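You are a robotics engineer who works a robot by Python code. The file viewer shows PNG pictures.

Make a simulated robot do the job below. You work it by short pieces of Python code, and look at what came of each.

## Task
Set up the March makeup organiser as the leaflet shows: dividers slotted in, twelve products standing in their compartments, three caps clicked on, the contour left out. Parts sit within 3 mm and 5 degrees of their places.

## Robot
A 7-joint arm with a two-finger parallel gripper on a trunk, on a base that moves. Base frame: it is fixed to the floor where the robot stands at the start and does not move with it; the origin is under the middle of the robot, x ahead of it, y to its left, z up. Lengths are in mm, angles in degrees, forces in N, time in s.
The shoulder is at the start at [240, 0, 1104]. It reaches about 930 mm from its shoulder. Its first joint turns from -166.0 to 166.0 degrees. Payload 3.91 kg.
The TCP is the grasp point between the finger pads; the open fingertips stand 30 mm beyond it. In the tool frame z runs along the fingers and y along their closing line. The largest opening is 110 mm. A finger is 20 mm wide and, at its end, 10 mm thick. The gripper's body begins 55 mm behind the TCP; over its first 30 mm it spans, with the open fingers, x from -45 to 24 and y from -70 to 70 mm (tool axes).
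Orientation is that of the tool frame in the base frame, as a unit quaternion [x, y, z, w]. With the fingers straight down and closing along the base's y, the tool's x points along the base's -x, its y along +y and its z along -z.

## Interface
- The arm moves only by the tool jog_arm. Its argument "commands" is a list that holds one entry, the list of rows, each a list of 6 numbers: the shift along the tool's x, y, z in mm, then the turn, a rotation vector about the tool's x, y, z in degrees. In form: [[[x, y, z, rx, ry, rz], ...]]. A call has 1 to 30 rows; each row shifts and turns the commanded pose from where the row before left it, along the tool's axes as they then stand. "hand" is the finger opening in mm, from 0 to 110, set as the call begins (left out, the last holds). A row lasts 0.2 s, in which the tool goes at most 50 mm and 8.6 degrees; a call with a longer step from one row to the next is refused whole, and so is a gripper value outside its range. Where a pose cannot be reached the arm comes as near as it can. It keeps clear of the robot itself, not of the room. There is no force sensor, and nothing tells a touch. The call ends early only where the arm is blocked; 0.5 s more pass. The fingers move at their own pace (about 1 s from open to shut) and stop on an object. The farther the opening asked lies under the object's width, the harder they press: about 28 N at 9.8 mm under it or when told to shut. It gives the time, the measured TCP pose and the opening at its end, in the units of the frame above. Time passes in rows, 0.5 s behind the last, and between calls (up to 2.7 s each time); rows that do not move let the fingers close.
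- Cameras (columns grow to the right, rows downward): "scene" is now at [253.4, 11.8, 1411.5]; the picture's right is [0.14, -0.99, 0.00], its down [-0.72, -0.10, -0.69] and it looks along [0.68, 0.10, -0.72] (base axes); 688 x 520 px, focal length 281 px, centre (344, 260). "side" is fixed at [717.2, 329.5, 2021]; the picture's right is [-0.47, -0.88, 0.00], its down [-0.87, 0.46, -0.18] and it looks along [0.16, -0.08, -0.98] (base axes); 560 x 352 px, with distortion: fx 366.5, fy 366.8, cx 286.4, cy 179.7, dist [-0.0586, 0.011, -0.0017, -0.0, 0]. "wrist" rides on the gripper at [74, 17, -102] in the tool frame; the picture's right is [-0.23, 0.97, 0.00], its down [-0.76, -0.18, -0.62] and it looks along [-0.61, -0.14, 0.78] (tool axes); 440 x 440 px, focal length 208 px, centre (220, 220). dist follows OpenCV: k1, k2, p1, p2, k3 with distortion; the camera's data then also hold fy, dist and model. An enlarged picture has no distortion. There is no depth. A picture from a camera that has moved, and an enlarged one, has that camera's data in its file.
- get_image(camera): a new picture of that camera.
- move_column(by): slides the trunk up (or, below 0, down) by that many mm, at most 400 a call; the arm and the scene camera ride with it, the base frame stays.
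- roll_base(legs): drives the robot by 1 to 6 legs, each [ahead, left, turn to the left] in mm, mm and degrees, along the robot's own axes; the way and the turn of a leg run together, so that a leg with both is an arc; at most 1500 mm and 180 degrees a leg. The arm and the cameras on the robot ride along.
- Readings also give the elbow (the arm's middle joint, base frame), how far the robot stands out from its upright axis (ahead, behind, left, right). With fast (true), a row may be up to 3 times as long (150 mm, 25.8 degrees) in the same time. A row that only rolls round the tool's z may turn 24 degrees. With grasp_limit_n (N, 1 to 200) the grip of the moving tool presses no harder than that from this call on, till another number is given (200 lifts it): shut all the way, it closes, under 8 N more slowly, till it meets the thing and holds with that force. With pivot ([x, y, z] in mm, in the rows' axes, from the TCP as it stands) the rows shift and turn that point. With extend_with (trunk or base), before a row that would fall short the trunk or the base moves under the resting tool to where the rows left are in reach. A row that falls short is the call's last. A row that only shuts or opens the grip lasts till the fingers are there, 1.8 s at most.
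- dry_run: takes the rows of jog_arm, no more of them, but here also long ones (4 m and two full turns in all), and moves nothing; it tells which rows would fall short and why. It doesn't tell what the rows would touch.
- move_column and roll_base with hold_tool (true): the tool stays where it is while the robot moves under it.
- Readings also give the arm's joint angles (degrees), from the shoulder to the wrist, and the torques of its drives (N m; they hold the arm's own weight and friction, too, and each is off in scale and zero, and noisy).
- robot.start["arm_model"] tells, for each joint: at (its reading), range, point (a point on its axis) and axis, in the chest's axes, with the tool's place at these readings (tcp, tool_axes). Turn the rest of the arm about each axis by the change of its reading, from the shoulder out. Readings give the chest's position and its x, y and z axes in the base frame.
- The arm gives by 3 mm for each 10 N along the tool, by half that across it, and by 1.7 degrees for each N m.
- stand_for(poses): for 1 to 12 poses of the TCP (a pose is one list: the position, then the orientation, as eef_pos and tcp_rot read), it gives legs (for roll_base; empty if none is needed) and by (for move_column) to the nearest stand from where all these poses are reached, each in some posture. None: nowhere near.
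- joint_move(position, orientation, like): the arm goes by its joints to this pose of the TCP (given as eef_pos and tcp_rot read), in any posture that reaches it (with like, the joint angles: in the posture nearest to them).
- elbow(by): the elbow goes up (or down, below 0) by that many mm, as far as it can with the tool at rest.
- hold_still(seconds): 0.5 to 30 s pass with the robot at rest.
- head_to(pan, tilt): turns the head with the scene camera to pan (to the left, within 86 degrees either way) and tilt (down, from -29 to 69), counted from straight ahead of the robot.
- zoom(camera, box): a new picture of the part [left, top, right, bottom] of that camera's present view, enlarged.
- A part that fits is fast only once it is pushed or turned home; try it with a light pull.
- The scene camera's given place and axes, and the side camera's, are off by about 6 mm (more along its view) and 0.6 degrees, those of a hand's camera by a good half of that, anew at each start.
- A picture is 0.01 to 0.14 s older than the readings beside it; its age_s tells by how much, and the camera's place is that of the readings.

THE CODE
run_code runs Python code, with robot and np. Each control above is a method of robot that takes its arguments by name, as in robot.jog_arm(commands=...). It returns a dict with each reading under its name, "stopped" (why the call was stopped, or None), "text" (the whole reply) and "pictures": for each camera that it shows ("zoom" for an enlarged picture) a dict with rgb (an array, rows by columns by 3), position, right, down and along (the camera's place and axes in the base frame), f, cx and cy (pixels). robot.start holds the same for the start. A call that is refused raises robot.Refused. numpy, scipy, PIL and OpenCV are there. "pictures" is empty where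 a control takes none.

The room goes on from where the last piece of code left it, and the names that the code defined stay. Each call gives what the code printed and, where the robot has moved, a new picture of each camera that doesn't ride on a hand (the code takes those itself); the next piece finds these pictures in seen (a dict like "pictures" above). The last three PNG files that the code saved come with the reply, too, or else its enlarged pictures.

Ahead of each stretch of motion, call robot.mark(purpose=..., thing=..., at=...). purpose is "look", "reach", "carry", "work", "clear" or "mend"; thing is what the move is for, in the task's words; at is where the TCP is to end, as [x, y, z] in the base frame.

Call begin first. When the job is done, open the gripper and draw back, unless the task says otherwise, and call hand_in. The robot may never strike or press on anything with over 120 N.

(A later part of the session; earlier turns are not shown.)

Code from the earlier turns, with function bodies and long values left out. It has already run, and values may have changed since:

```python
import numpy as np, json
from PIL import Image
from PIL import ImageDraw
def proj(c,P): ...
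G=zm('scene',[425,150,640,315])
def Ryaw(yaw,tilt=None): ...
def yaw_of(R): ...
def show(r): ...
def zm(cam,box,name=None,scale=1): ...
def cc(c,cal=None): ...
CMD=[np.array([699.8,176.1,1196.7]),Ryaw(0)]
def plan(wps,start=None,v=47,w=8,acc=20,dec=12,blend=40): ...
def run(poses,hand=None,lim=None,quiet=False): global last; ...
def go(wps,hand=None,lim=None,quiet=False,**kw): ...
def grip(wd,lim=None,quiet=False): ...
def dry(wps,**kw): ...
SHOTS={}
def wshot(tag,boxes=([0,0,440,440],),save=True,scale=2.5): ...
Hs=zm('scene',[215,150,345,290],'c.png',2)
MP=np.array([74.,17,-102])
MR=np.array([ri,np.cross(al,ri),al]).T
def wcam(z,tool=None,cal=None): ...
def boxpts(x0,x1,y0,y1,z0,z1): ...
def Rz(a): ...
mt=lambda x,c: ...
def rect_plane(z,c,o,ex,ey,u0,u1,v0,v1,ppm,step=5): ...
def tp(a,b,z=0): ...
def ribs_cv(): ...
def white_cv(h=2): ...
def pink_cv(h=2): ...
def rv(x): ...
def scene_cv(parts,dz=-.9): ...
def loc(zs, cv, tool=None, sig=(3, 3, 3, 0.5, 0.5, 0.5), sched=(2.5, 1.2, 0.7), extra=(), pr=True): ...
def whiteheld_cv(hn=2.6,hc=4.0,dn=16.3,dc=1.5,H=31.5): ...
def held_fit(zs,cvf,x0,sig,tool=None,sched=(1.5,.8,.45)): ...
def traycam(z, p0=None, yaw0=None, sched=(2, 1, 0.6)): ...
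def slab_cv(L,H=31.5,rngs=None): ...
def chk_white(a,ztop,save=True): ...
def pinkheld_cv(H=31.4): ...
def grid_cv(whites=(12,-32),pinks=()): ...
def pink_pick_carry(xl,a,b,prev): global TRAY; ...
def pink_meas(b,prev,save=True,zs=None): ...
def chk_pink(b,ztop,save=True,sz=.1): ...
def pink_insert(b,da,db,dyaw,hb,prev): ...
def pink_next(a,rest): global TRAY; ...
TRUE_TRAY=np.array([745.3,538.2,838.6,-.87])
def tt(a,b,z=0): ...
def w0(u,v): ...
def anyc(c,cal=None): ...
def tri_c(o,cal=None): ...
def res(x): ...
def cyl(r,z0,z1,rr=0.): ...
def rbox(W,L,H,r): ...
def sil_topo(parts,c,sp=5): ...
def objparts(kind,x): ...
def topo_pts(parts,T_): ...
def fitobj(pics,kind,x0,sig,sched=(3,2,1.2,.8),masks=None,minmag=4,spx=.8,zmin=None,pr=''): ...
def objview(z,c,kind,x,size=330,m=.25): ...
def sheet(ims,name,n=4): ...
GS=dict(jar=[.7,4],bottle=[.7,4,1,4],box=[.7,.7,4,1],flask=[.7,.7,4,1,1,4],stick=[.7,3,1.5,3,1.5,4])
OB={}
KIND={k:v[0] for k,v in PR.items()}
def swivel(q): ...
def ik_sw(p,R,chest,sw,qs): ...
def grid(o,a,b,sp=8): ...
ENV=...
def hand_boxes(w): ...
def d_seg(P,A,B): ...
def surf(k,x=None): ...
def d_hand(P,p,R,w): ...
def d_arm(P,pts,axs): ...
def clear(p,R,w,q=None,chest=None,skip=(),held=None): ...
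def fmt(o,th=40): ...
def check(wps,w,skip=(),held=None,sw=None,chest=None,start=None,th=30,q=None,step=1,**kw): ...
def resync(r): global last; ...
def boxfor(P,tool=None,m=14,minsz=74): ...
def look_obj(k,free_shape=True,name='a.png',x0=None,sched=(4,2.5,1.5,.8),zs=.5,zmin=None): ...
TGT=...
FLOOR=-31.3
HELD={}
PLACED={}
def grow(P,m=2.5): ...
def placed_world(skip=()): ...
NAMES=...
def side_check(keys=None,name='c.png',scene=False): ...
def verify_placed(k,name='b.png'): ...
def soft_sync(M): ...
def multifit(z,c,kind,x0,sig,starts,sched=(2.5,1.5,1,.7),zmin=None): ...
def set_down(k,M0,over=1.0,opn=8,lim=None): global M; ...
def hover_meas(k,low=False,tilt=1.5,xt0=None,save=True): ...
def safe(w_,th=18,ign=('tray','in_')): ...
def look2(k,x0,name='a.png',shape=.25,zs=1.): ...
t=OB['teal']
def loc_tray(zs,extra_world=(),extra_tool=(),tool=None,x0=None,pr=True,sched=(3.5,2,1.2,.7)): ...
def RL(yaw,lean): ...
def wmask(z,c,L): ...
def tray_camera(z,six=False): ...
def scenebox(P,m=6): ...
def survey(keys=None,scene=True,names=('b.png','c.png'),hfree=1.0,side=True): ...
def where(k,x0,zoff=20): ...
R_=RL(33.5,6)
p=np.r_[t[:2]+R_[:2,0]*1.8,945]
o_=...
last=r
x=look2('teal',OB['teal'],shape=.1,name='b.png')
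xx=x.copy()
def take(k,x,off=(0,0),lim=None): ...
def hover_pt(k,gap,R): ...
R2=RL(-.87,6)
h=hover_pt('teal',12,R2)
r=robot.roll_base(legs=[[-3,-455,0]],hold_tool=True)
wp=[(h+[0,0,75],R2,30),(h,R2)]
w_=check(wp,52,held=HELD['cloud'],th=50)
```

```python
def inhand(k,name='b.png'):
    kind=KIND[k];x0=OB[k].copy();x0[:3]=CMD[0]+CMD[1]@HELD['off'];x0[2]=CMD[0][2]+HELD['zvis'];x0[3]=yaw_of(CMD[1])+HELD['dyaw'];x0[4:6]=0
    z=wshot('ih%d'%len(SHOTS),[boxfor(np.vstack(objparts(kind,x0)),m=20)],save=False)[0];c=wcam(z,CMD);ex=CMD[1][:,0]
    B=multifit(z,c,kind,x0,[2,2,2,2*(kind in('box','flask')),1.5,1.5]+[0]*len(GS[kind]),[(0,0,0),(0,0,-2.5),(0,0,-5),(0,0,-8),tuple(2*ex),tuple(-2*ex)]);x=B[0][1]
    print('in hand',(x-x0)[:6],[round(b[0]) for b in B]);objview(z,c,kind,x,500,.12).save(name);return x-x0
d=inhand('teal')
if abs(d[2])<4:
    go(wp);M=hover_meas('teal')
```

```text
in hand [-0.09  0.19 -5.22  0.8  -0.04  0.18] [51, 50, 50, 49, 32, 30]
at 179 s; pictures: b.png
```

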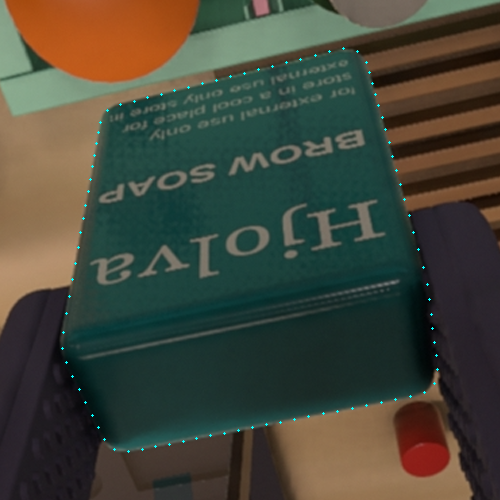

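```python
HELD['zvis']+=d[2];HELD['drop']-=d[2];HELD['off']=HELD['off']+CMD[1].T@[0,0,d[2]]
h=hover_pt('teal',12,R2);wp=[(h+[0,0,70],R2,30),(h,R2)]
go(wp);M=hover_meas('teal')
def set_down(k,M0,over=1.0,opn=8):
    global M
    a,b=TGT[k][:2];d=Rz(M0['xt'][5])@[a-M0['mid'][0],b-M0['mid'][1],0];R=Rz(-M0['dy'])@CMD[1];gap=M0['gap'];p=CMD[0]+d*.85
    assert np.linalg.norm(d)<5 and gap>2
    go([(p+[0,0,-min(gap*.6,7)],R,4),(p+[0,0,-(gap-FLOOR-4.5)],R)],v=16,acc=9,dec=5,quiet=True)
    HELD['tilt']=Rz(-M0['dy'])[:2,:2]@HELD['tilt']
    M=hover_meas(k,low=True)
    d=Rz(M['xt'][5])@[a-M['mid'][0],b-M['mid'][1],0];assert np.linalg.norm(d)<3.8 and abs(M['gap']-FLOOR-4.5)<4,'unexpected'
    d*=.8;p=CMD[0].copy();z0=last['eef_pos'][2]-CMD[0][2];h=M['gap']-FLOOR
    run([(p+d+[0,0,-h*.4],CMD[1].copy()),(p+d+[0,0,-h-over],CMD[1].copy())],quiet=True)
    print('held back by %.1f'%(last['eef_pos'][2]-CMD[0][2]-z0),'tq',last['joint torques'])
    x=OB[k].copy();x[:3]=tt(a,b,FLOOR);x[3]=TRUE_TRAY[3]+TGT[k][2];x[4:6]=0;PLACED[k]=x;ENV['in_'+k]=surf(k,x)
    x0=M['x'].copy();x0[:3]+=CMD[0]-p;x0[4:6]=0;x0[2]+=over
    y,xt,Rt=where(k,x0);e=(Rt.T@(y[:3]-xt[:3]))[:2]-[a,b]
    if np.linalg.norm(e)>1.7: print('NOT RELEASED, off by',e);return False
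    robot.mark(purpose='clear',thing=NAMES[k],at=[float(v) for v in (CMD[0]+[0,0,60]).round()])
    grip(HELD['w']+opn,quiet=True);return True
ok=set_down('teal',M)
```

```text
t 181.0 p [731.7 464.7 936.3] yaw -0.81 tilt [-0.16 -5.95] w 50.9 stopped None
   q [-24.7, 99.3, -102.8, 86.7, -85.5, 80.1, -69.3] elbow [792.2, 121.3, 1207.3] base [244.9, -53.7, -0.4] chest [382.3, -57.0, 1158.7] tq [-0.72, 18.46, 7.64, -2.43, -0.07, 0.02, 0.02]
   meas-cmd [-0.69  0.32  0.51] [-0.07  0.04  0.06]
held [  2.13  -0.25 -86.87] [-1.11 -0.51  0.14] score 52 slip -0.6
tray seen [746.28 536.99 837.97   0.38   0.2   -0.93] n 429 med 0.21 inl 0.98 vs reading [ 0.43 -0.96 -0.22]
bottom in tray [-10.62 -72.96  11.38] mid [-10.65 -72.63  32.83] target (-10, -74) yaw err -0.18 bottom by pick 12.01 width 50.9
held [  2.14  -0.26 -86.47] [-0.93 -0.51  0.14] score 24 slip 0.4
tray seen [746.01 536.9  838.21   0.48  -0.04  -0.76] n 332 med 0.19 inl 0.98 vs reading [ 0.77 -0.66 -0.22]
bottom in tray [ -9.98 -74.32 -26.75] mid [ -9.92 -73.95  -5.41] target (-10, -74) yaw err -0.18 bottom by pick -26.32 width 50.9
held back by 2.3 tq [-0.91, 17.84, 6.8, -1.89, -0.2, -0.22, 0.02]
tray seen [745.99 536.26 835.97   0.55   0.07  -0.75] n 323 med 0.21 inl 0.98 vs reading [ 0.73 -0.87 -0.65]
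obj-tool [  1.55   0.04 -85.66] yaw 0.08904294074804708 in tray [-10.59 -73.48 -29.42] [24, 24, 23, 23, 23]
at 184 s; pictures: scene, side, a.png
```

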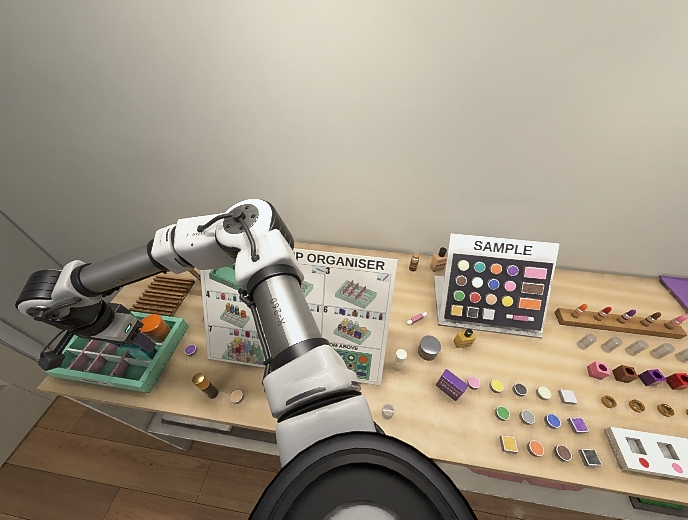

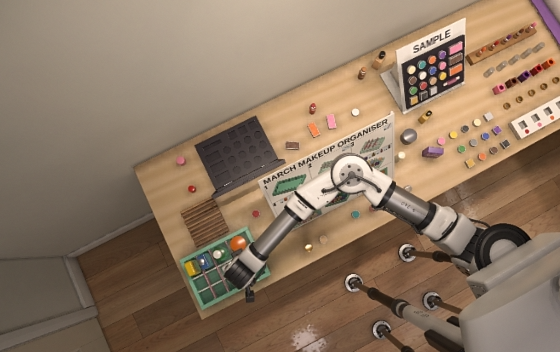

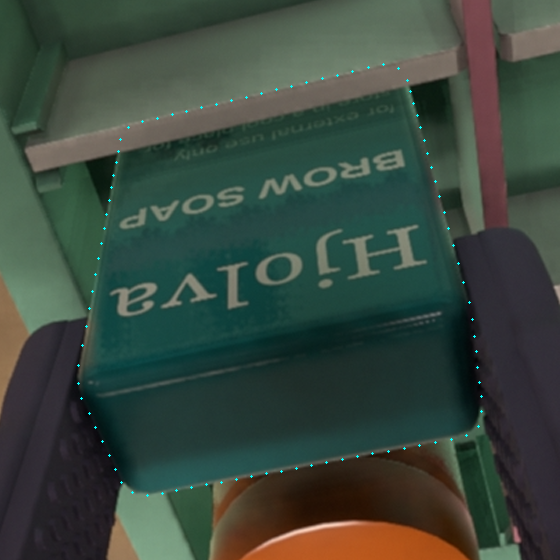

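```python
def drawbox(d,c,P,s,col):
    q=proj(c,P)*s
    for i in range(8):
        for j in(1,2,4):
            if not i&j: d.line([tuple(q[i]),tuple(q[i|j])],fill=col)
def camhouse(a=16,b=16,z0=-30,z1=0): return boxpts(-a,a,-b,b,z0,z1)@MR.T+MP
ims=[]
for z,tool,w in((Hs,(np.array([853.0,533,1009.9]),Ryaw(-90.8)),16),(G,(np.array([505.6,-151,1141.5]),Ryaw(0)),110)):
    z['cam']='scene';c=cc(z);I=Image.fromarray(z['rgb']).resize((1376,1040),Image.LANCZOS);d=ImageDraw.Draw(I)
    for b in hand_boxes(w)[:4]: drawbox(d,c,boxpts(*b)@tool[1].T+tool[0],2,(0,255,255))
    drawbox(d,c,camhouse()@tool[1].T+tool[0],2,(255,0,0));ims.append(I)
ims[0].crop((200,0,1000,1040)).save('a.png');ims[1].save('b.png')
print(camhouse().round())
```

```text
[[ 108.    8. -116.]
 [  90.    4.  -92.]
 [  84.    3. -135.]
 [  65.   -1. -112.]
 [ 101.   40. -116.]
 [  83.   35.  -92.]
 [  76.   34. -135.]
 [  58.   30. -112.]]
at 184 s; pictures: a.png, b.png
```

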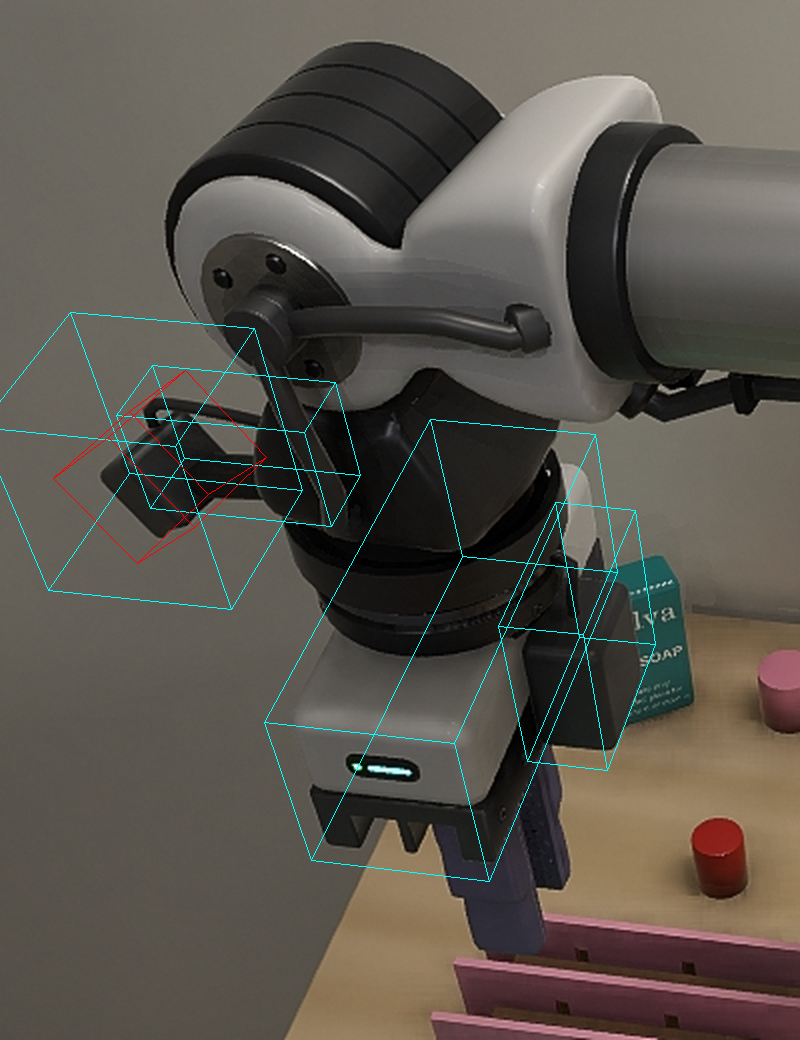

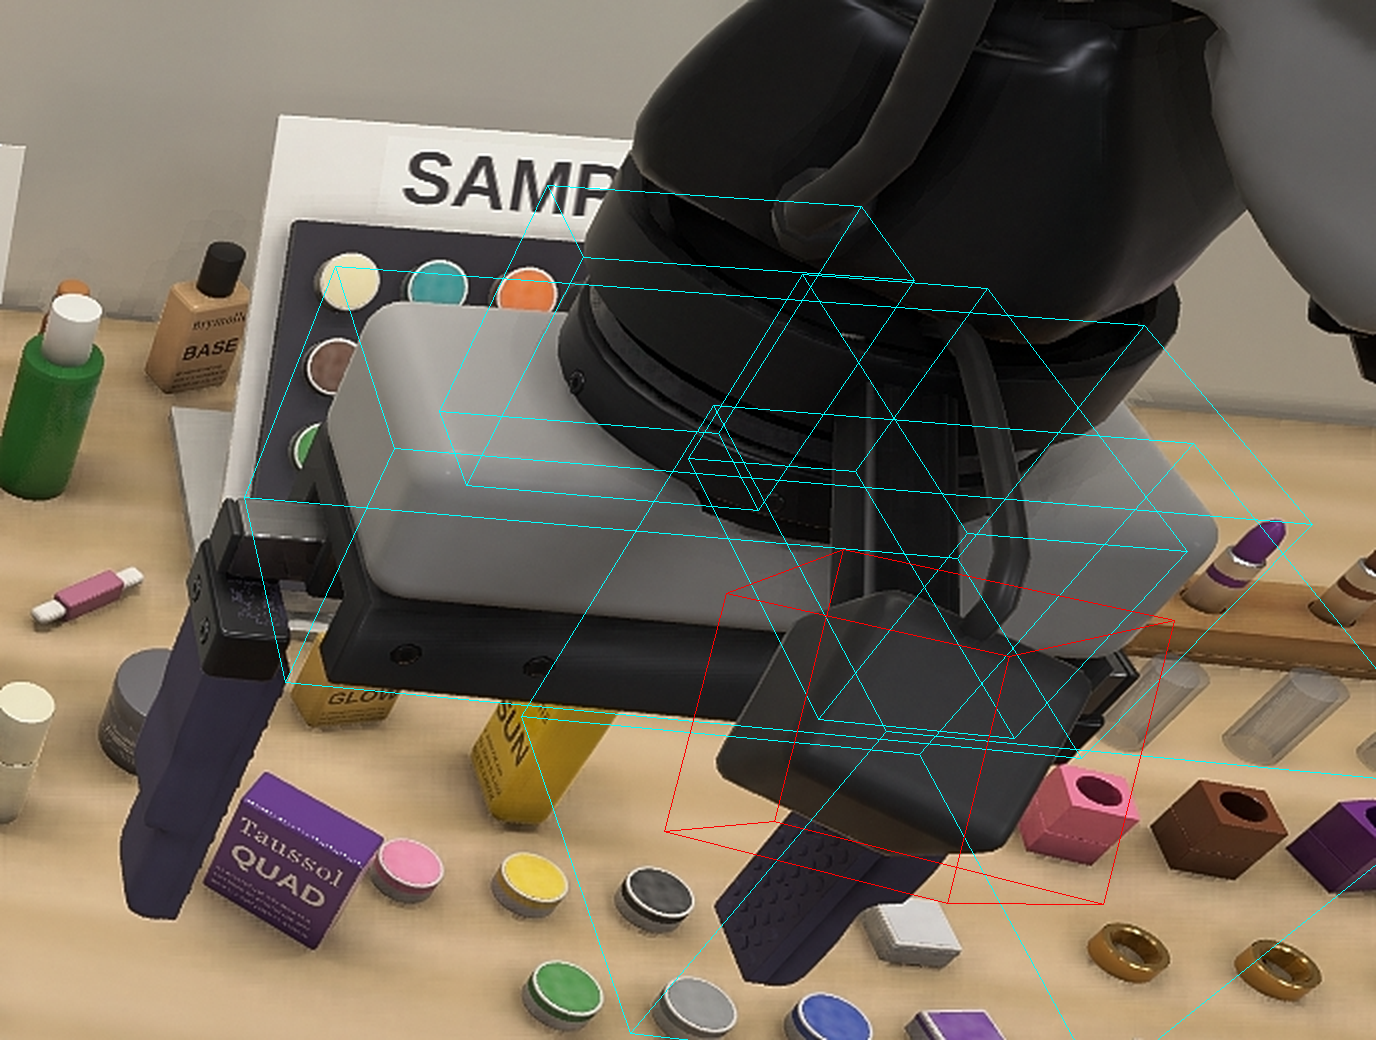

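```python
import inspect
print(list(ENV))
from PIL import Image
r1=robot.get_image(camera='side');Image.fromarray(r1['pictures']['side']['rgb']).resize((1120,704)).save('a.png')
r1=robot.get_image(camera='scene');Image.fromarray(r1['pictures']['scene']['rgb']).resize((1032,780)).save('b.png')
r1=robot.get_image(camera='wrist');Image.fromarray(r1['pictures']['wrist']['rgb']).resize((880,880)).save('c.png')
```

```text
['leaflet', 'lid', 'sample', 'wall', 'base', 'cheek', 'masc', 'quad', 'glow', 'red', 'brown', 'pinkcap', 'redcap', 'clearcap', 'cream', 'grey', 'tray', 'in_orange', 'in_green', 'in_blue', 'in_sun', 'in_teal']
at 184 s; pictures: a.png, b.png, c.png
```

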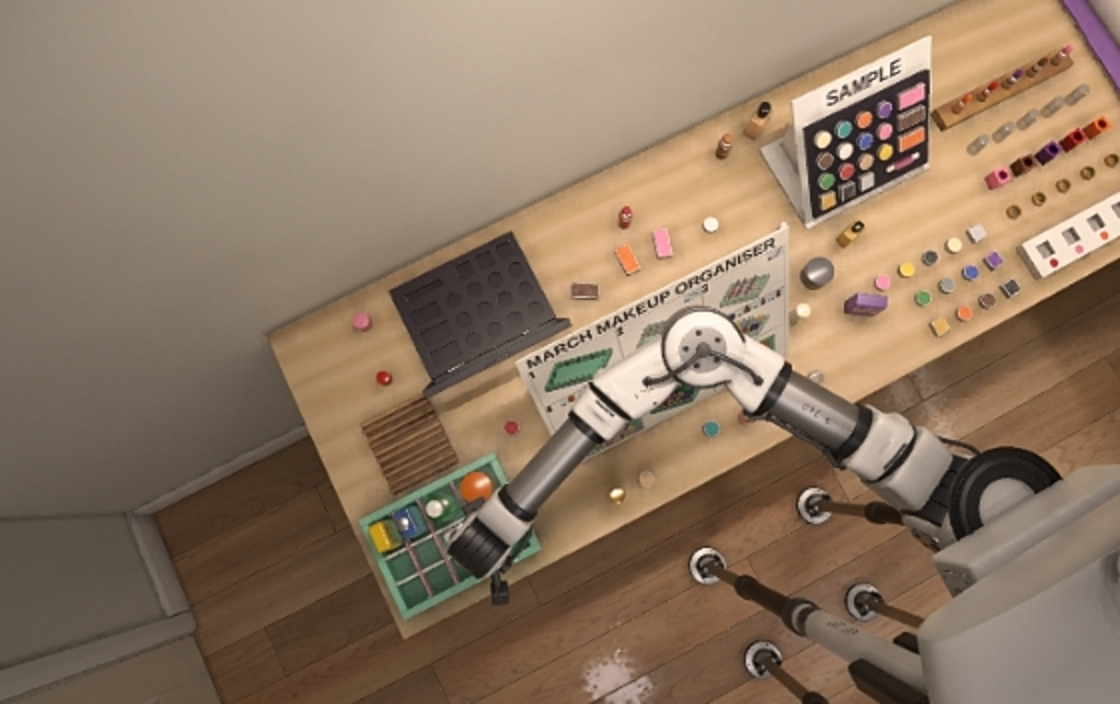

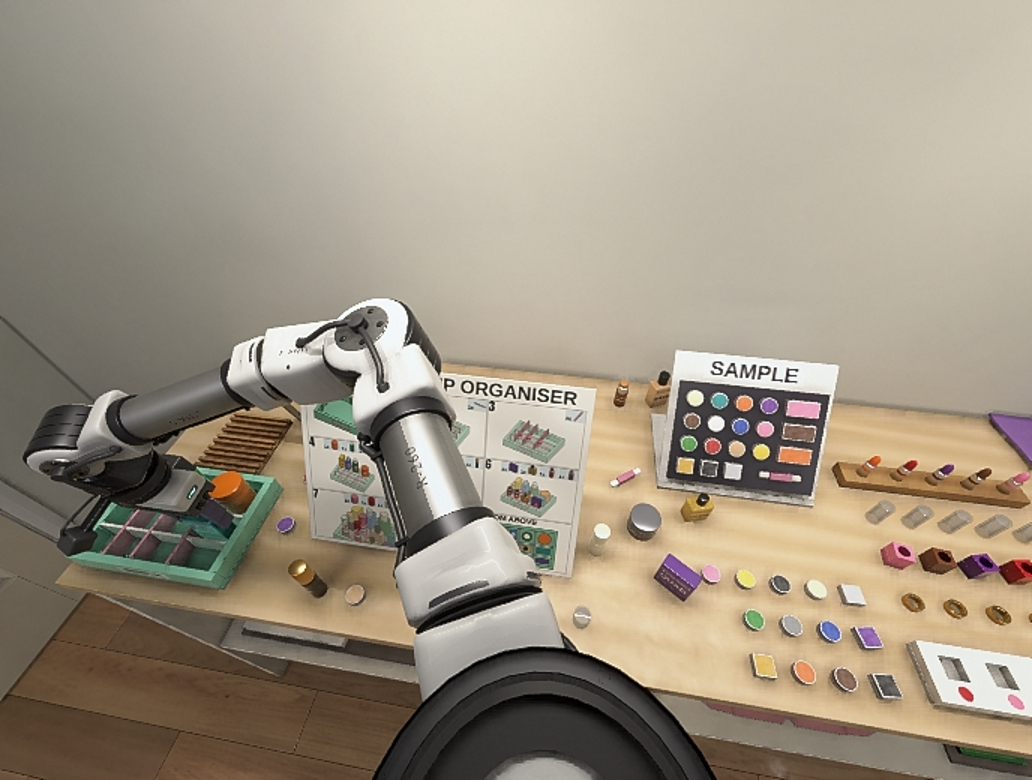

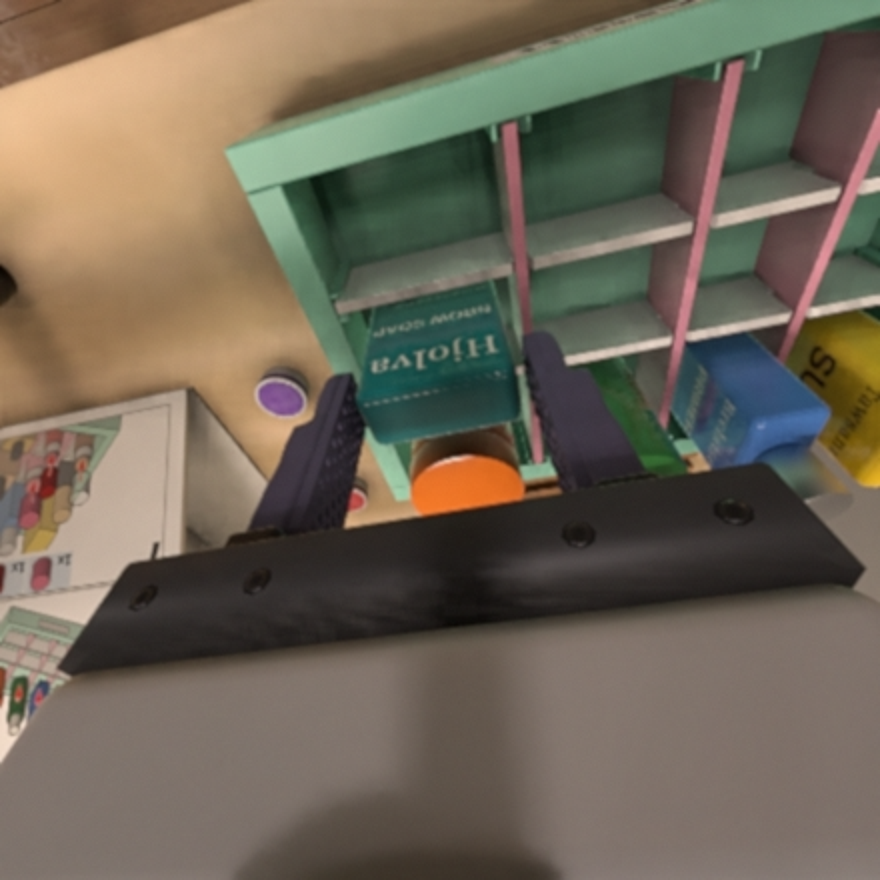

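```python
b=OB['base']
Rb=Ryaw(-6)
p0=CMD[0].copy()
wA=[(p0+[-3,0,45],R2,15),([745,430,1020],RL(-2,3),60),([790,60,1070],Ryaw(-6),80),([900,-200,1075],Ryaw(-6),70),([b[0],b[1],1075],Rb,40),([b[0],b[1],1000],Rb)]
w=check(wA,58,skip=('in_teal',),th=45)
wB=[(p0+[-3,0,45],R2,15),([750,430,1060],RL(-2,3),60),([880,190,1150],Ryaw(-6),80),([1010,-40,1140],Ryaw(-6),70),([b[0],b[1],1075],Rb,50),([b[0],b[1],1000],Rb)]
w=check(wB,58,skip=('in_teal',),th=45)
for sw in (0,20,40):
    for yw in (-12,-6,0):
        q,e=ik_sw([b[0],b[1],896],Ryaw(yw),np.array(last['chest position']),sw,np.array([10,90,-90,60,-90,80,-150.]))
        print(sw,yw,q.round(),round(e,1),fmt(clear([b[0],b[1],896],Ryaw(yw),32,q,np.array(last['chest position']),skip=('base',)),45))
print(swivel(np.array(last['joint angles'])))
```

```text
26 rows; sw 16 ikerr 0.0 qmin [ -24.   97. -105.   52.  -88.   78. -166.] qmax [ 76. 112. -78. 133. -66.  91. -68.] {'hand-leaflet': 1, 'hand-wall': 13, 'arm-wall': 13, 'hand-in_orange': 28, 'hand-in_green': 30, 'hand-sample': 31, 'hand-tray': 33}
25 rows; sw 16 ikerr 0.0 qmin [ -24.   97. -105.   52.  -88.   78. -166.] qmax [ 48. 116. -81. 103. -63.  93. -68.] {'hand-wall': 13, 'arm-wall': 13, 'hand-in_orange': 28, 'hand-in_green': 30, 'hand-sample': 31, 'hand-tray': 33}
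0 -12 [  44.   86.  -92.   53.  -92.   86. -158.] 0.0 {'hand-sample': 5, 'hand-wall': 11, 'arm-wall': 13, 'hand-brown': 40}
0 -6 [  44.   86.  -92.   53.  -92.   86. -164.] 0.0 {'hand-sample': 6, 'hand-wall': 13, 'arm-wall': 13, 'hand-brown': 40}
0 0 [  44.   86.  -92.   53.  -92.   86. -170.] 0.0 {'hand-sample': 6, 'arm-wall': 13, 'hand-wall': 14, 'hand-brown': 41}
20 -12 [  42.   94. -110.   53.  -74.   77. -160.] 0.0 {'hand-sample': 5, 'hand-wall': 11, 'arm-wall': 13, 'hand-brown': 40}
20 -6 [  42.   94. -110.   53.  -74.   77. -166.] 0.0 {'hand-sample': 6, 'hand-wall': 13, 'arm-wall': 13, 'hand-brown': 40}
20 0 [  42.   94. -110.   53.  -74.   77. -172.] 0.0 {'hand-sample': 6, 'arm-wall': 13, 'hand-wall': 14, 'hand-brown': 41}
40 -12 [  38.  102. -129.   53.  -55.   69. -164.] 0.0 {'hand-sample': 5, 'hand-wall': 11, 'arm-wall': 16, 'hand-brown': 40}
40 -6 [  38.  102. -129.   53.  -55.   69. -170.] 0.0 {'hand-sample': 6, 'hand-wall': 13, 'arm-wall': 16, 'hand-brown': 40}
40 0 [  38.  102. -129.   53.  -55.   69. -176.] 0.0 {'hand-sample': 6, 'hand-wall': 14, 'arm-wall': 16, 'hand-brown': 41}
15.677613423436725
at 184 s; pictures: none, as the robot has not moved
```

```python
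def parts_clear(P,p,R,w):
    L=(P-p)@R;B=hand_boxes(w);lo=B[:,0::2];hi=B[:,1::2]
    d=np.maximum(lo[None]-L[:,None],L[:,None]-hi[None]);o=np.linalg.norm(np.maximum(d,0),axis=2)+np.minimum(d.max(2),0)
    rad=np.hypot(L[:,0],L[:,1])-40;dz=np.maximum(-205-L[:,2],L[:,2]+100);cy=np.hypot(np.maximum(rad,0),np.maximum(dz,0))+np.minimum(np.maximum(rad,dz),0)
    return np.r_[o.min(0),cy.min()].round()
ch=np.array(last['chest position'])
for z in (896,899):
  for ln in (0,1.5,3):
    R=RL(-7,ln);p=np.array([b[0],b[1],z])-np.r_[R[:2,2]*21,0]
    q,e=ik_sw(p,R,ch,10,np.array([44,86,-92,53,-92,86,-160.]))
    print(z,ln,q.round(),parts_clear(ENV['sample'],p,R,32),fmt(clear(p,R,32,q,ch,skip=('base',)),45))
```

```text
896 0 [  43.   90. -101.   53.  -83.   81. -164.] [14. 65.  6. 20. 36. 51. 49. 43. 45. 12.] {'hand-sample': 6, 'hand-wall': 12, 'arm-wall': 13, 'hand-brown': 40}
896 1.5 [  45.   90. -101.   56.  -84.   80. -162.] [11. 62.  7. 19. 34. 51. 48. 43. 44.  9.] {'hand-sample': 7, 'hand-wall': 15, 'arm-wall': 18, 'hand-brown': 40}
896 3 [  46.   90. -101.   58.  -85.   78. -161.] [ 8. 60.  8. 18. 32. 51. 46. 44. 43.  6.] {'hand-sample': 6, 'hand-wall': 17, 'arm-wall': 23, 'hand-brown': 40}
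899 0 [  43.   90. -101.   53.  -83.   81. -164.] [14. 65.  8. 23. 34. 52. 47. 44. 43. 14.] {'hand-sample': 8, 'hand-wall': 12, 'arm-wall': 13, 'hand-brown': 40}
899 1.5 [  45.   90. -101.   56.  -84.   80. -162.] [11. 62.  9. 22. 32. 52. 46. 44. 42. 12.] {'hand-sample': 9, 'hand-wall': 15, 'arm-wall': 18, 'hand-brown': 40}
899 3 [  46.   91. -101.   58.  -85.   78. -161.] [ 8. 60. 10. 21. 30. 52. 44. 45. 41.  9.] {'hand-sample': 8, 'hand-wall': 17, 'arm-wall': 23, 'hand-brown': 40}
at 184 s; pictures: none, as the robot has not moved
```

```python
Rb=Ryaw(-7)
wB=[(p0+[-3,0,45],R2,15),([750,430,1060],RL(-2,3),60),([880,190,1150],Ryaw(-6),80),([1010,-40,1140],Rb,70),([b[0]-1,b[1],1085],Rb,50),([b[0]-1,b[1],960],Rb)]
w=check(wB,58,skip=('in_teal',),th=45)
r=dry(wB)
```

```text
26 rows; sw 16 ikerr 0.0 qmin [ -24.   97. -105.   52.  -88.   78. -165.] qmax [ 48. 116. -81. 103. -63.  93. -68.] {'hand-wall': 13, 'arm-wall': 14, 'hand-in_orange': 28, 'hand-sample': 28, 'hand-in_green': 30, 'hand-tray': 33}
26 rows
every row is in reach
at 184 s; pictures: scene, side
```

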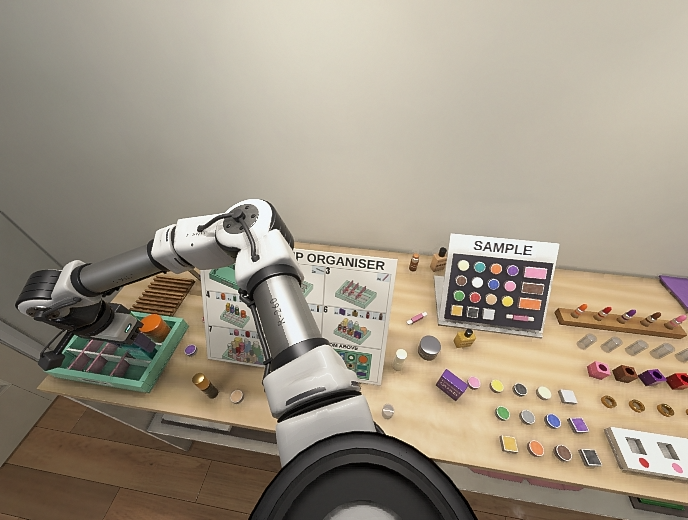

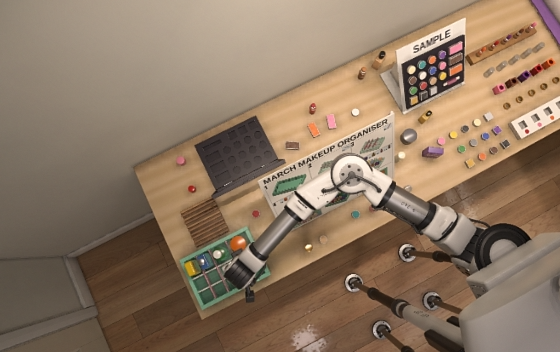

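```python
wB=[(p0+[-3,0,45],R2,15),([750,430,1060],RL(-2,3),60),([880,190,1150],Ryaw(-6),80),([1010,-40,1140],RL(-8,1),70),([b[0]-10,b[1],1085],RL(-8,1),50),([b[0]-4,b[1],950],RL(-8,.5))]
w=check(wB,58,skip=('in_teal',),th=45)
robot.mark(purpose='reach',thing=NAMES['base'],at=[float(round(b[0])),float(round(b[1])),897.])
go(wB,acc=16,dec=9)
x=look2('base',OB['base'],'a.png')
z=robot.get_image(camera='wrist')['pictures']['wrist'];Image.fromarray(z['rgb']).resize((880,880)).save('b.png')
zm('side',[340,10,440,110],'c.png',1.5)
print(swivel(np.array(last['joint angles'])))
```

```text
27 rows; sw 16 ikerr 0.0 qmin [ -24.   97. -105.   56.  -88.   78. -162.] qmax [ 49. 116. -81. 103. -63.  93. -68.] {'hand-wall': 16, 'arm-wall': 18, 'hand-sample': 21, 'hand-in_orange': 28, 'hand-in_green': 30, 'hand-tray': 33, 'hand-base': 41}
t 189.8 p [1121.6 -256.2  950.9] yaw -7.91 tilt [-0.16 -0.68] w 58.7 stopped None
   q [45.0, 90.1, -90.7, 56.5, -90.0, 88.9, -160.9] elbow [758.1, -288.3, 1157.0] base [244.9, -53.7, -0.4] chest [382.2, -57.1, 1158.8] tq [-0.91, 21.99, 6.43, -1.12, 0.0, -0.09, -0.04]
   meas-cmd [ 0.76 -0.18  0.9 ] [-0.09 -0.18  0.09]
base [1123.7  -256.01  798.54   25.91    0.      0.     25.82   39.78   60.15    3.86   19.29   83.03] score [82, 82, 82, 81, 60] obj-tool [   2.86    0.01 -151.46]
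0.7013732971140595
at 190 s; pictures: scene, side, a.png, b.png, c.png
```

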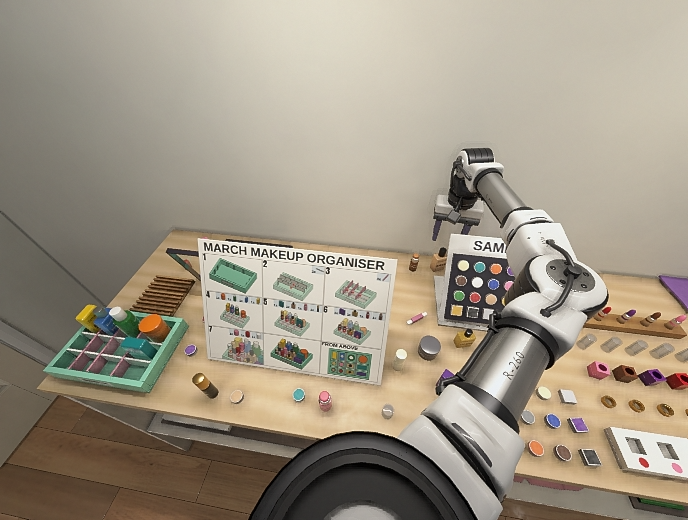

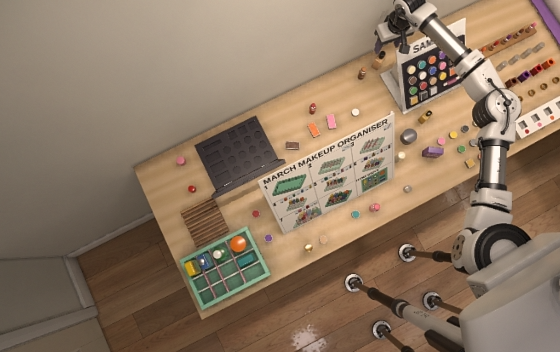

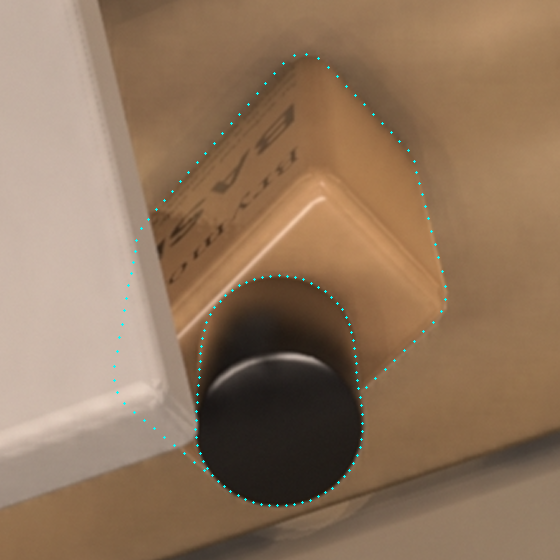

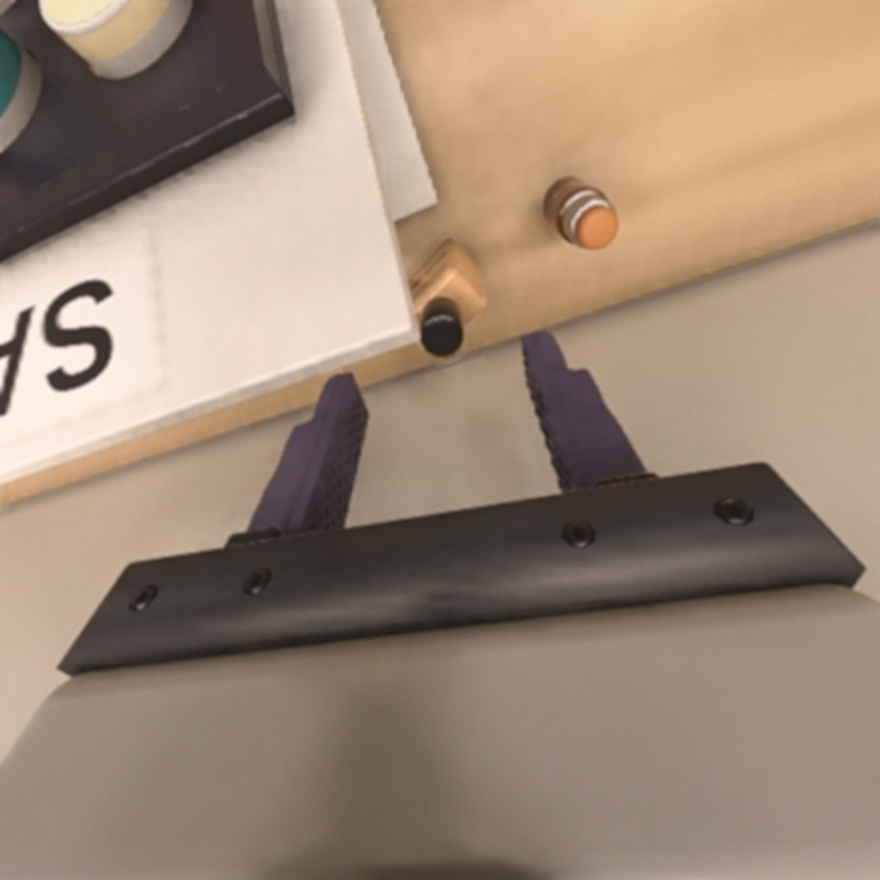

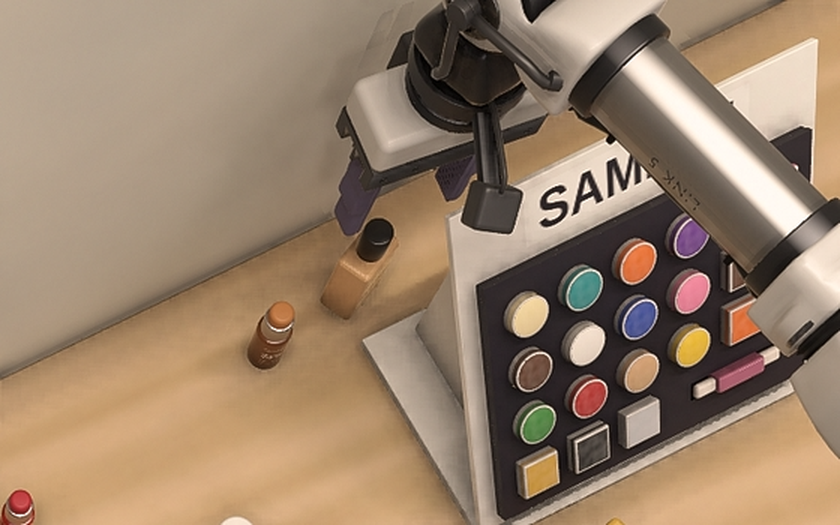

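```python
xb=x.copy()
z=wshot('gap',save=False)[0];c=wcam(z,CMD)
def ray(c,u,v): 
    d=c['along']+c['right']*(u-c['cx'])/c['f']+c['down']*(v-c['cy'])/c['f'];return d
for (u,v) in ((410/2,325/2),(418/2,335/2),(1,478/2),(1,488/2)):
    d=ray(c,u,v);print([ (c['position']+d*(zz-c['position'][2])/d[2]).round(1) for zz in (985,988,991)])
S=ENV['sample'];print(S[S[:,2]>984].min(0),S[S[:,2]>984].max(0))
for (u,v) in ((440,218/2),(300,310/2),(1,505/2)):
    d=ray(c,u,v);print('wall foot',(c['position']+d*(799-c['position'][2])/d[2]).round(1))
xbr=look2('brown',OB['brown'],'a.png')
s=survey(scene=False)
```

```text
[array([1073.9, -243.9,  985. ]), array([1072.8, -243.3,  988. ]), array([1071.6, -242.6,  991. ])]
[array([1076. , -243.4,  985. ]), array([1074.8, -242.7,  988. ]), array([1073.5, -242.1,  991. ])]
[array([1074. , -340.2,  985. ]), array([1072.9, -335.1,  988. ]), array([1071.7, -330. ,  991. ])]
[array([1076.2, -343.1,  985. ]), array([1074.9, -337.9,  988. ]), array([1073.7, -332.7,  991. ])]
[1072.   -502.    985.33] [1079.33 -242.    988.  ]
wall foot [1181.3  -20.8  799. ]
wall foot [1178.8 -170.7  799. ]
wall foot [1168.7 -687.3  799. ]
brown [1112.06 -180.69  798.96    0.      0.      0.     23.76   38.61   19.81   52.67   16.94   61.25] score [144, 144, 144, 144, 143] obj-tool [  -8.78   75.33 -151.04]
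side tray [745.4  538.39 838.61  -0.94] 425 0.26
   orange  off by (1.0, -0.1, 0.0) mm, 0.0 deg [22, 21, 22, 19, 22]
   green   off by (-0.9, -1.4, 0.0) mm, 0.0 deg [34, 10, 36, 17, 35]
   blue    off by (1.0, 0.8, 0.0) mm, -0.2 deg [26, 23, 15, 19, 14]
   sun     off by (-0.6, -0.2, 0.0) mm, -0.0 deg [18, 15, 20, 11, 18]
   teal    off by (1.7, 2.4, 0.0) mm, 0.1 deg [19, 19, 18, 21, 20]
at 190 s; pictures: a.png, b.png
```

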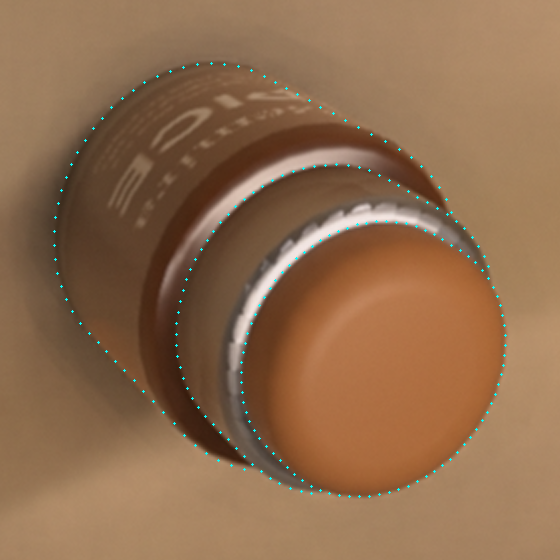

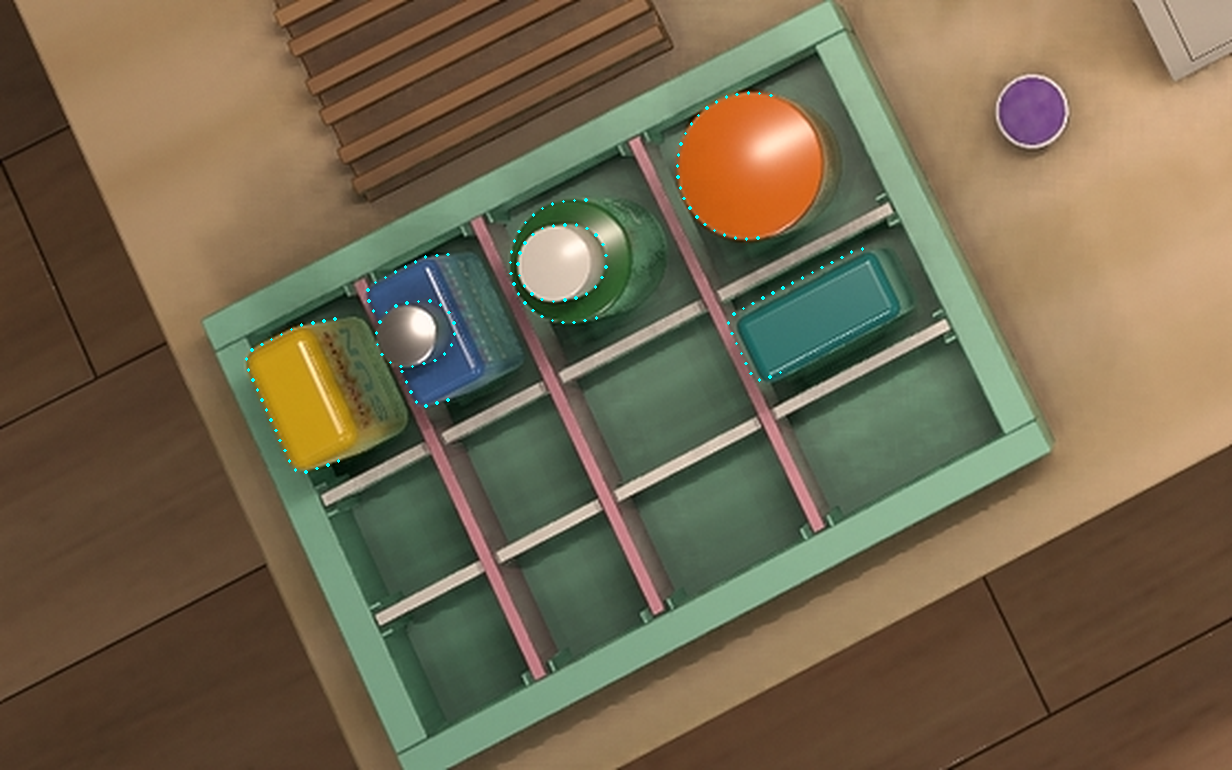

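```python
E=zm('side',[174,226,274,308]);c=tray_camera(E)
x0=PLACED['teal'].copy()
objview(E,c,'box',x0,700,.2).save('a.png')
```

```text
side tray [745.4  538.39 838.61  -0.94] 428 0.26
at 190 s; pictures: a.png
```

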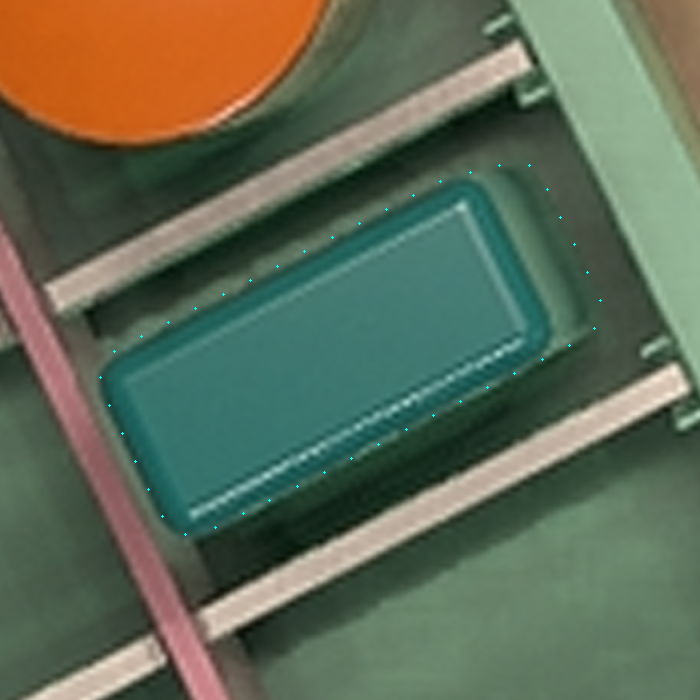

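```python
OB['base'][:2]=xb[:2];OB['base'][3]=xb[3]
Rb=Ryaw(-8)
wp=[([xb[0]-.3,xb[1],920],Rb,8),([xb[0],xb[1],896],Rb)]
w=check(wp,34,skip=('base',),th=45)
go(wp,hand=34,v=25,acc=12,dec=7)
x=look2('base',xb,'a.png')
z=robot.get_image(camera='wrist')['pictures']['wrist'];Image.fromarray(z['rgb']).resize((880,880)).save('b.png')
zm('side',[340,10,440,110],'c.png',1.5)
```

```text
4 rows; sw 1 ikerr 0.0 qmin [  44.   86.  -93.   54.  -92.   85. -162.] qmax [  45.   89.  -91.   56.  -90.   88. -161.] {'hand-sample': 7, 'hand-wall': 13, 'arm-wall': 14, 'hand-brown': 39}
t 191.2 p [1123.7 -254.3  897.4] yaw -7.91 tilt [ 0. -0.] w 33.9 stopped None
   q [43.5, 86.0, -92.8, 53.6, -91.5, 85.3, -162.2] elbow [763.2, -279.7, 1131.3] base [244.9, -53.7, -0.4] chest [382.3, -57.1, 1158.8] tq [-0.47, 23.77, 6.5, -0.73, 0.01, -0.09, 0.04]
   meas-cmd [-0.    1.71  1.4 ] [0.   0.   0.09]
base [1124.69 -257.61  798.63   25.97    0.      0.     25.75   39.84   59.48    3.83   19.65   81.96] score [74, 74, 74, 73, 73] obj-tool [  0.98  -1.6  -97.37]
at 191 s; pictures: scene, side, a.png, b.png, c.png
```

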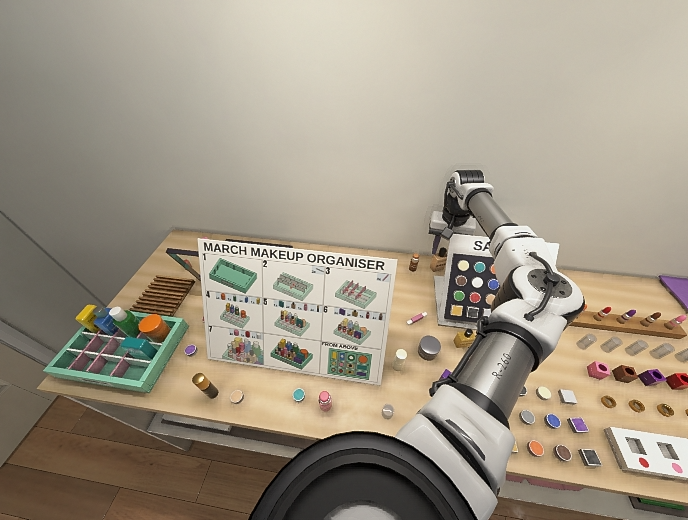

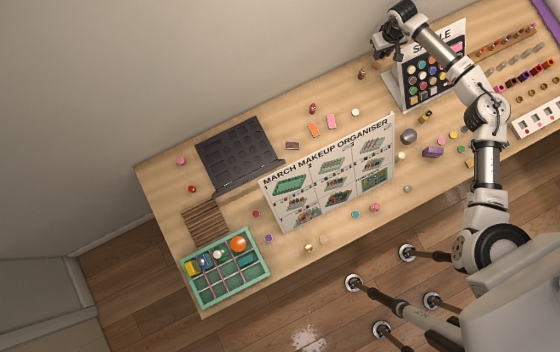

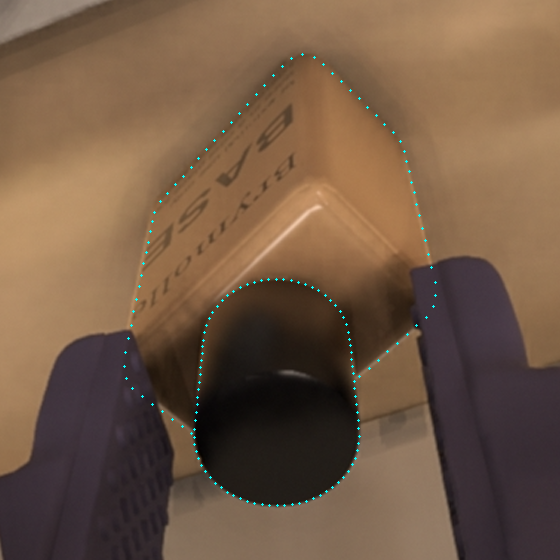

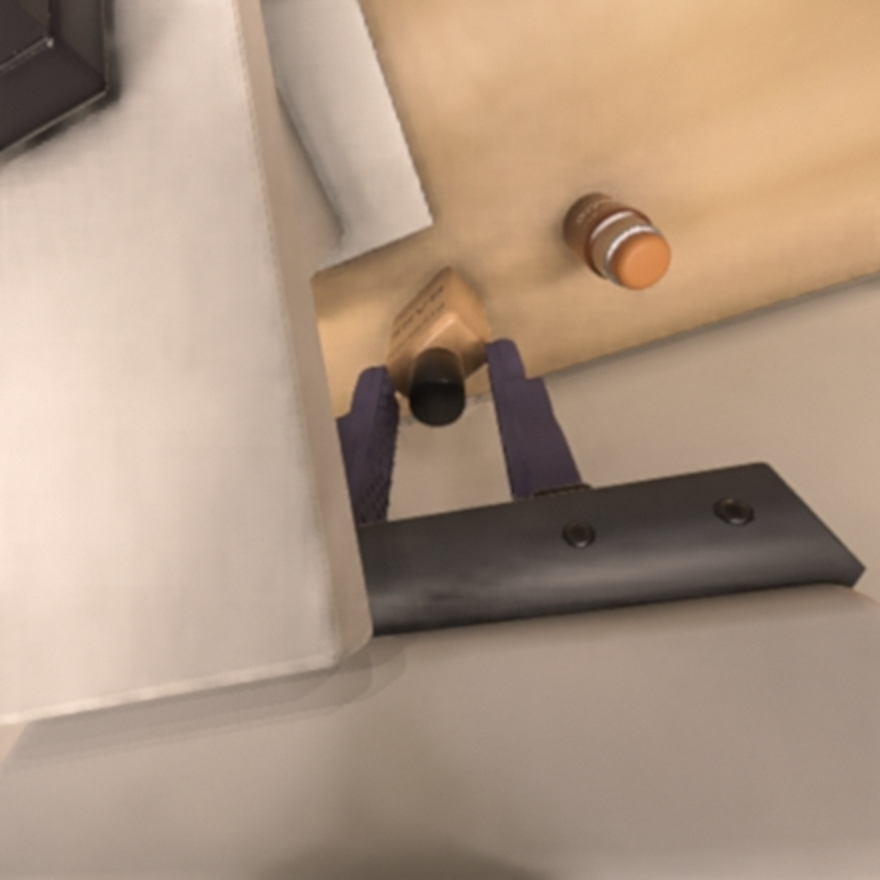

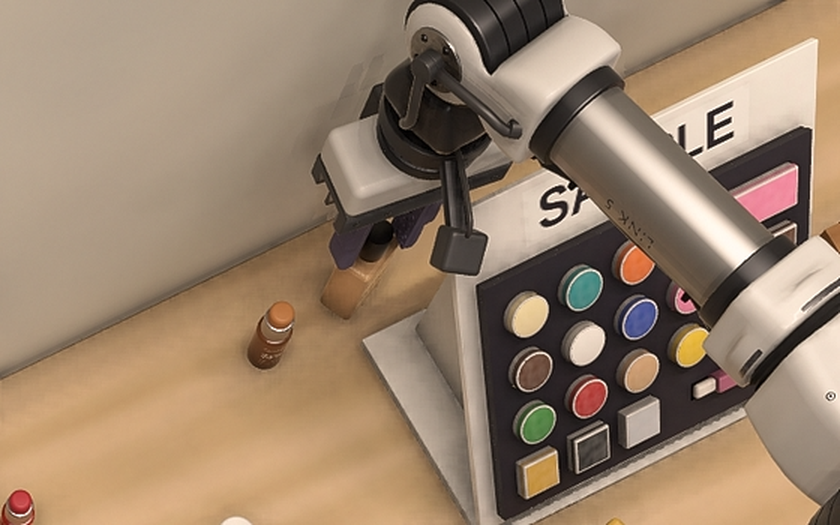

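```python
xg=OB['base'].copy();xg[:2]=[CMD[0][0]+.4,x[1]];xg[2]=x[2];xg[3]=x[3]
run([(np.r_[xg[:2],894.3],CMD[1].copy())],quiet=True)
take('base',xg)
show(last);print({k:v for k,v in HELD.items() if k!='cloud'})
Rp=Ryaw(TRUE_TRAY[3]-HELD['dyaw']);hp=hover_pt('base',14,Rp);print(hp,yaw_of(Rp))
p0=CMD[0].copy()
wA=[(p0+[0,0,110],Rb,50),([1080,-120,1130],Ryaw(-10),80),([990,350,1110],Ryaw(-25),80),([860,490,1085],Rp,60),(hp+[0,0,70],Rp,40),(hp,Rp)]
w=check(wA,20,held=HELD['cloud'],th=45)
wB=[(p0+[0,0,130],Rb,60),([1030,-30,1195],Ryaw(-12),80),([850,290,1195],Ryaw(-27),80),(hp+[0,0,110],Rp,70),(hp,Rp)]
w=check(wB,20,held=HELD['cloud'],th=45)
```

```text
grip width 19.1
t 192.5 p [1123.2 -257.1  896.1] yaw -7.91 tilt [-0.01 -0.11] w 19.1 stopped None
   q [43.5, 85.9, -92.8, 53.3, -91.5, 85.2, -162.5] elbow [765.3, -280.5, 1132.1] base [244.9, -53.7, -0.4] chest [382.2, -57.0, 1158.8] tq [-0.42, 23.56, 6.24, -0.64, 0.04, -0.03, 0.01]
{'k': 'base', 'off': array([ 0.  ,  0.  , 95.67]), 'dyaw': np.float64(33.97235990310496), 'drop': np.float64(95.85527185790124), 'w': 19.1, 'zvis': np.float64(-95.67054371580241)}
[735.18 530.35 948.46] -34.842359903104956
28 rows; sw 1 ikerr 0.0 qmin [ -33.   87.  -92.   54.  -91.   86. -162.] qmax [ 45. 103. -80.  79. -79. 102. -45.] {'hand-sample': 12, 'hand-wall': 12, 'arm-wall': 13, 'held-tray': 16, 'held-sample': 18, 'held-in_teal': 20, 'held-in_green': 21, 'held-lid': 24, 'hand-in_green': 25, 'held-in_blue': 32, 'hand-in_teal': 40, 'held-in_orange': 40, 'held-wall': 42, 'held-brown': 44}
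29 rows; sw 1 ikerr 0.0 qmin [ -33.   87.  -92.   54.  -91.   86. -162.] qmax [ 46. 108. -71.  93. -70. 107. -45.] {'hand-sample': 11, 'hand-wall': 12, 'arm-wall': 13, 'held-tray': 16, 'held-sample': 18, 'held-in_teal': 20, 'held-in_green': 21, 'hand-in_green': 25, 'held-in_blue': 32, 'held-leaflet': 34, 'hand-in_teal': 40, 'held-in_orange': 40, 'held-wall': 42, 'held-brown': 44}
at 193 s; pictures: scene, side
```

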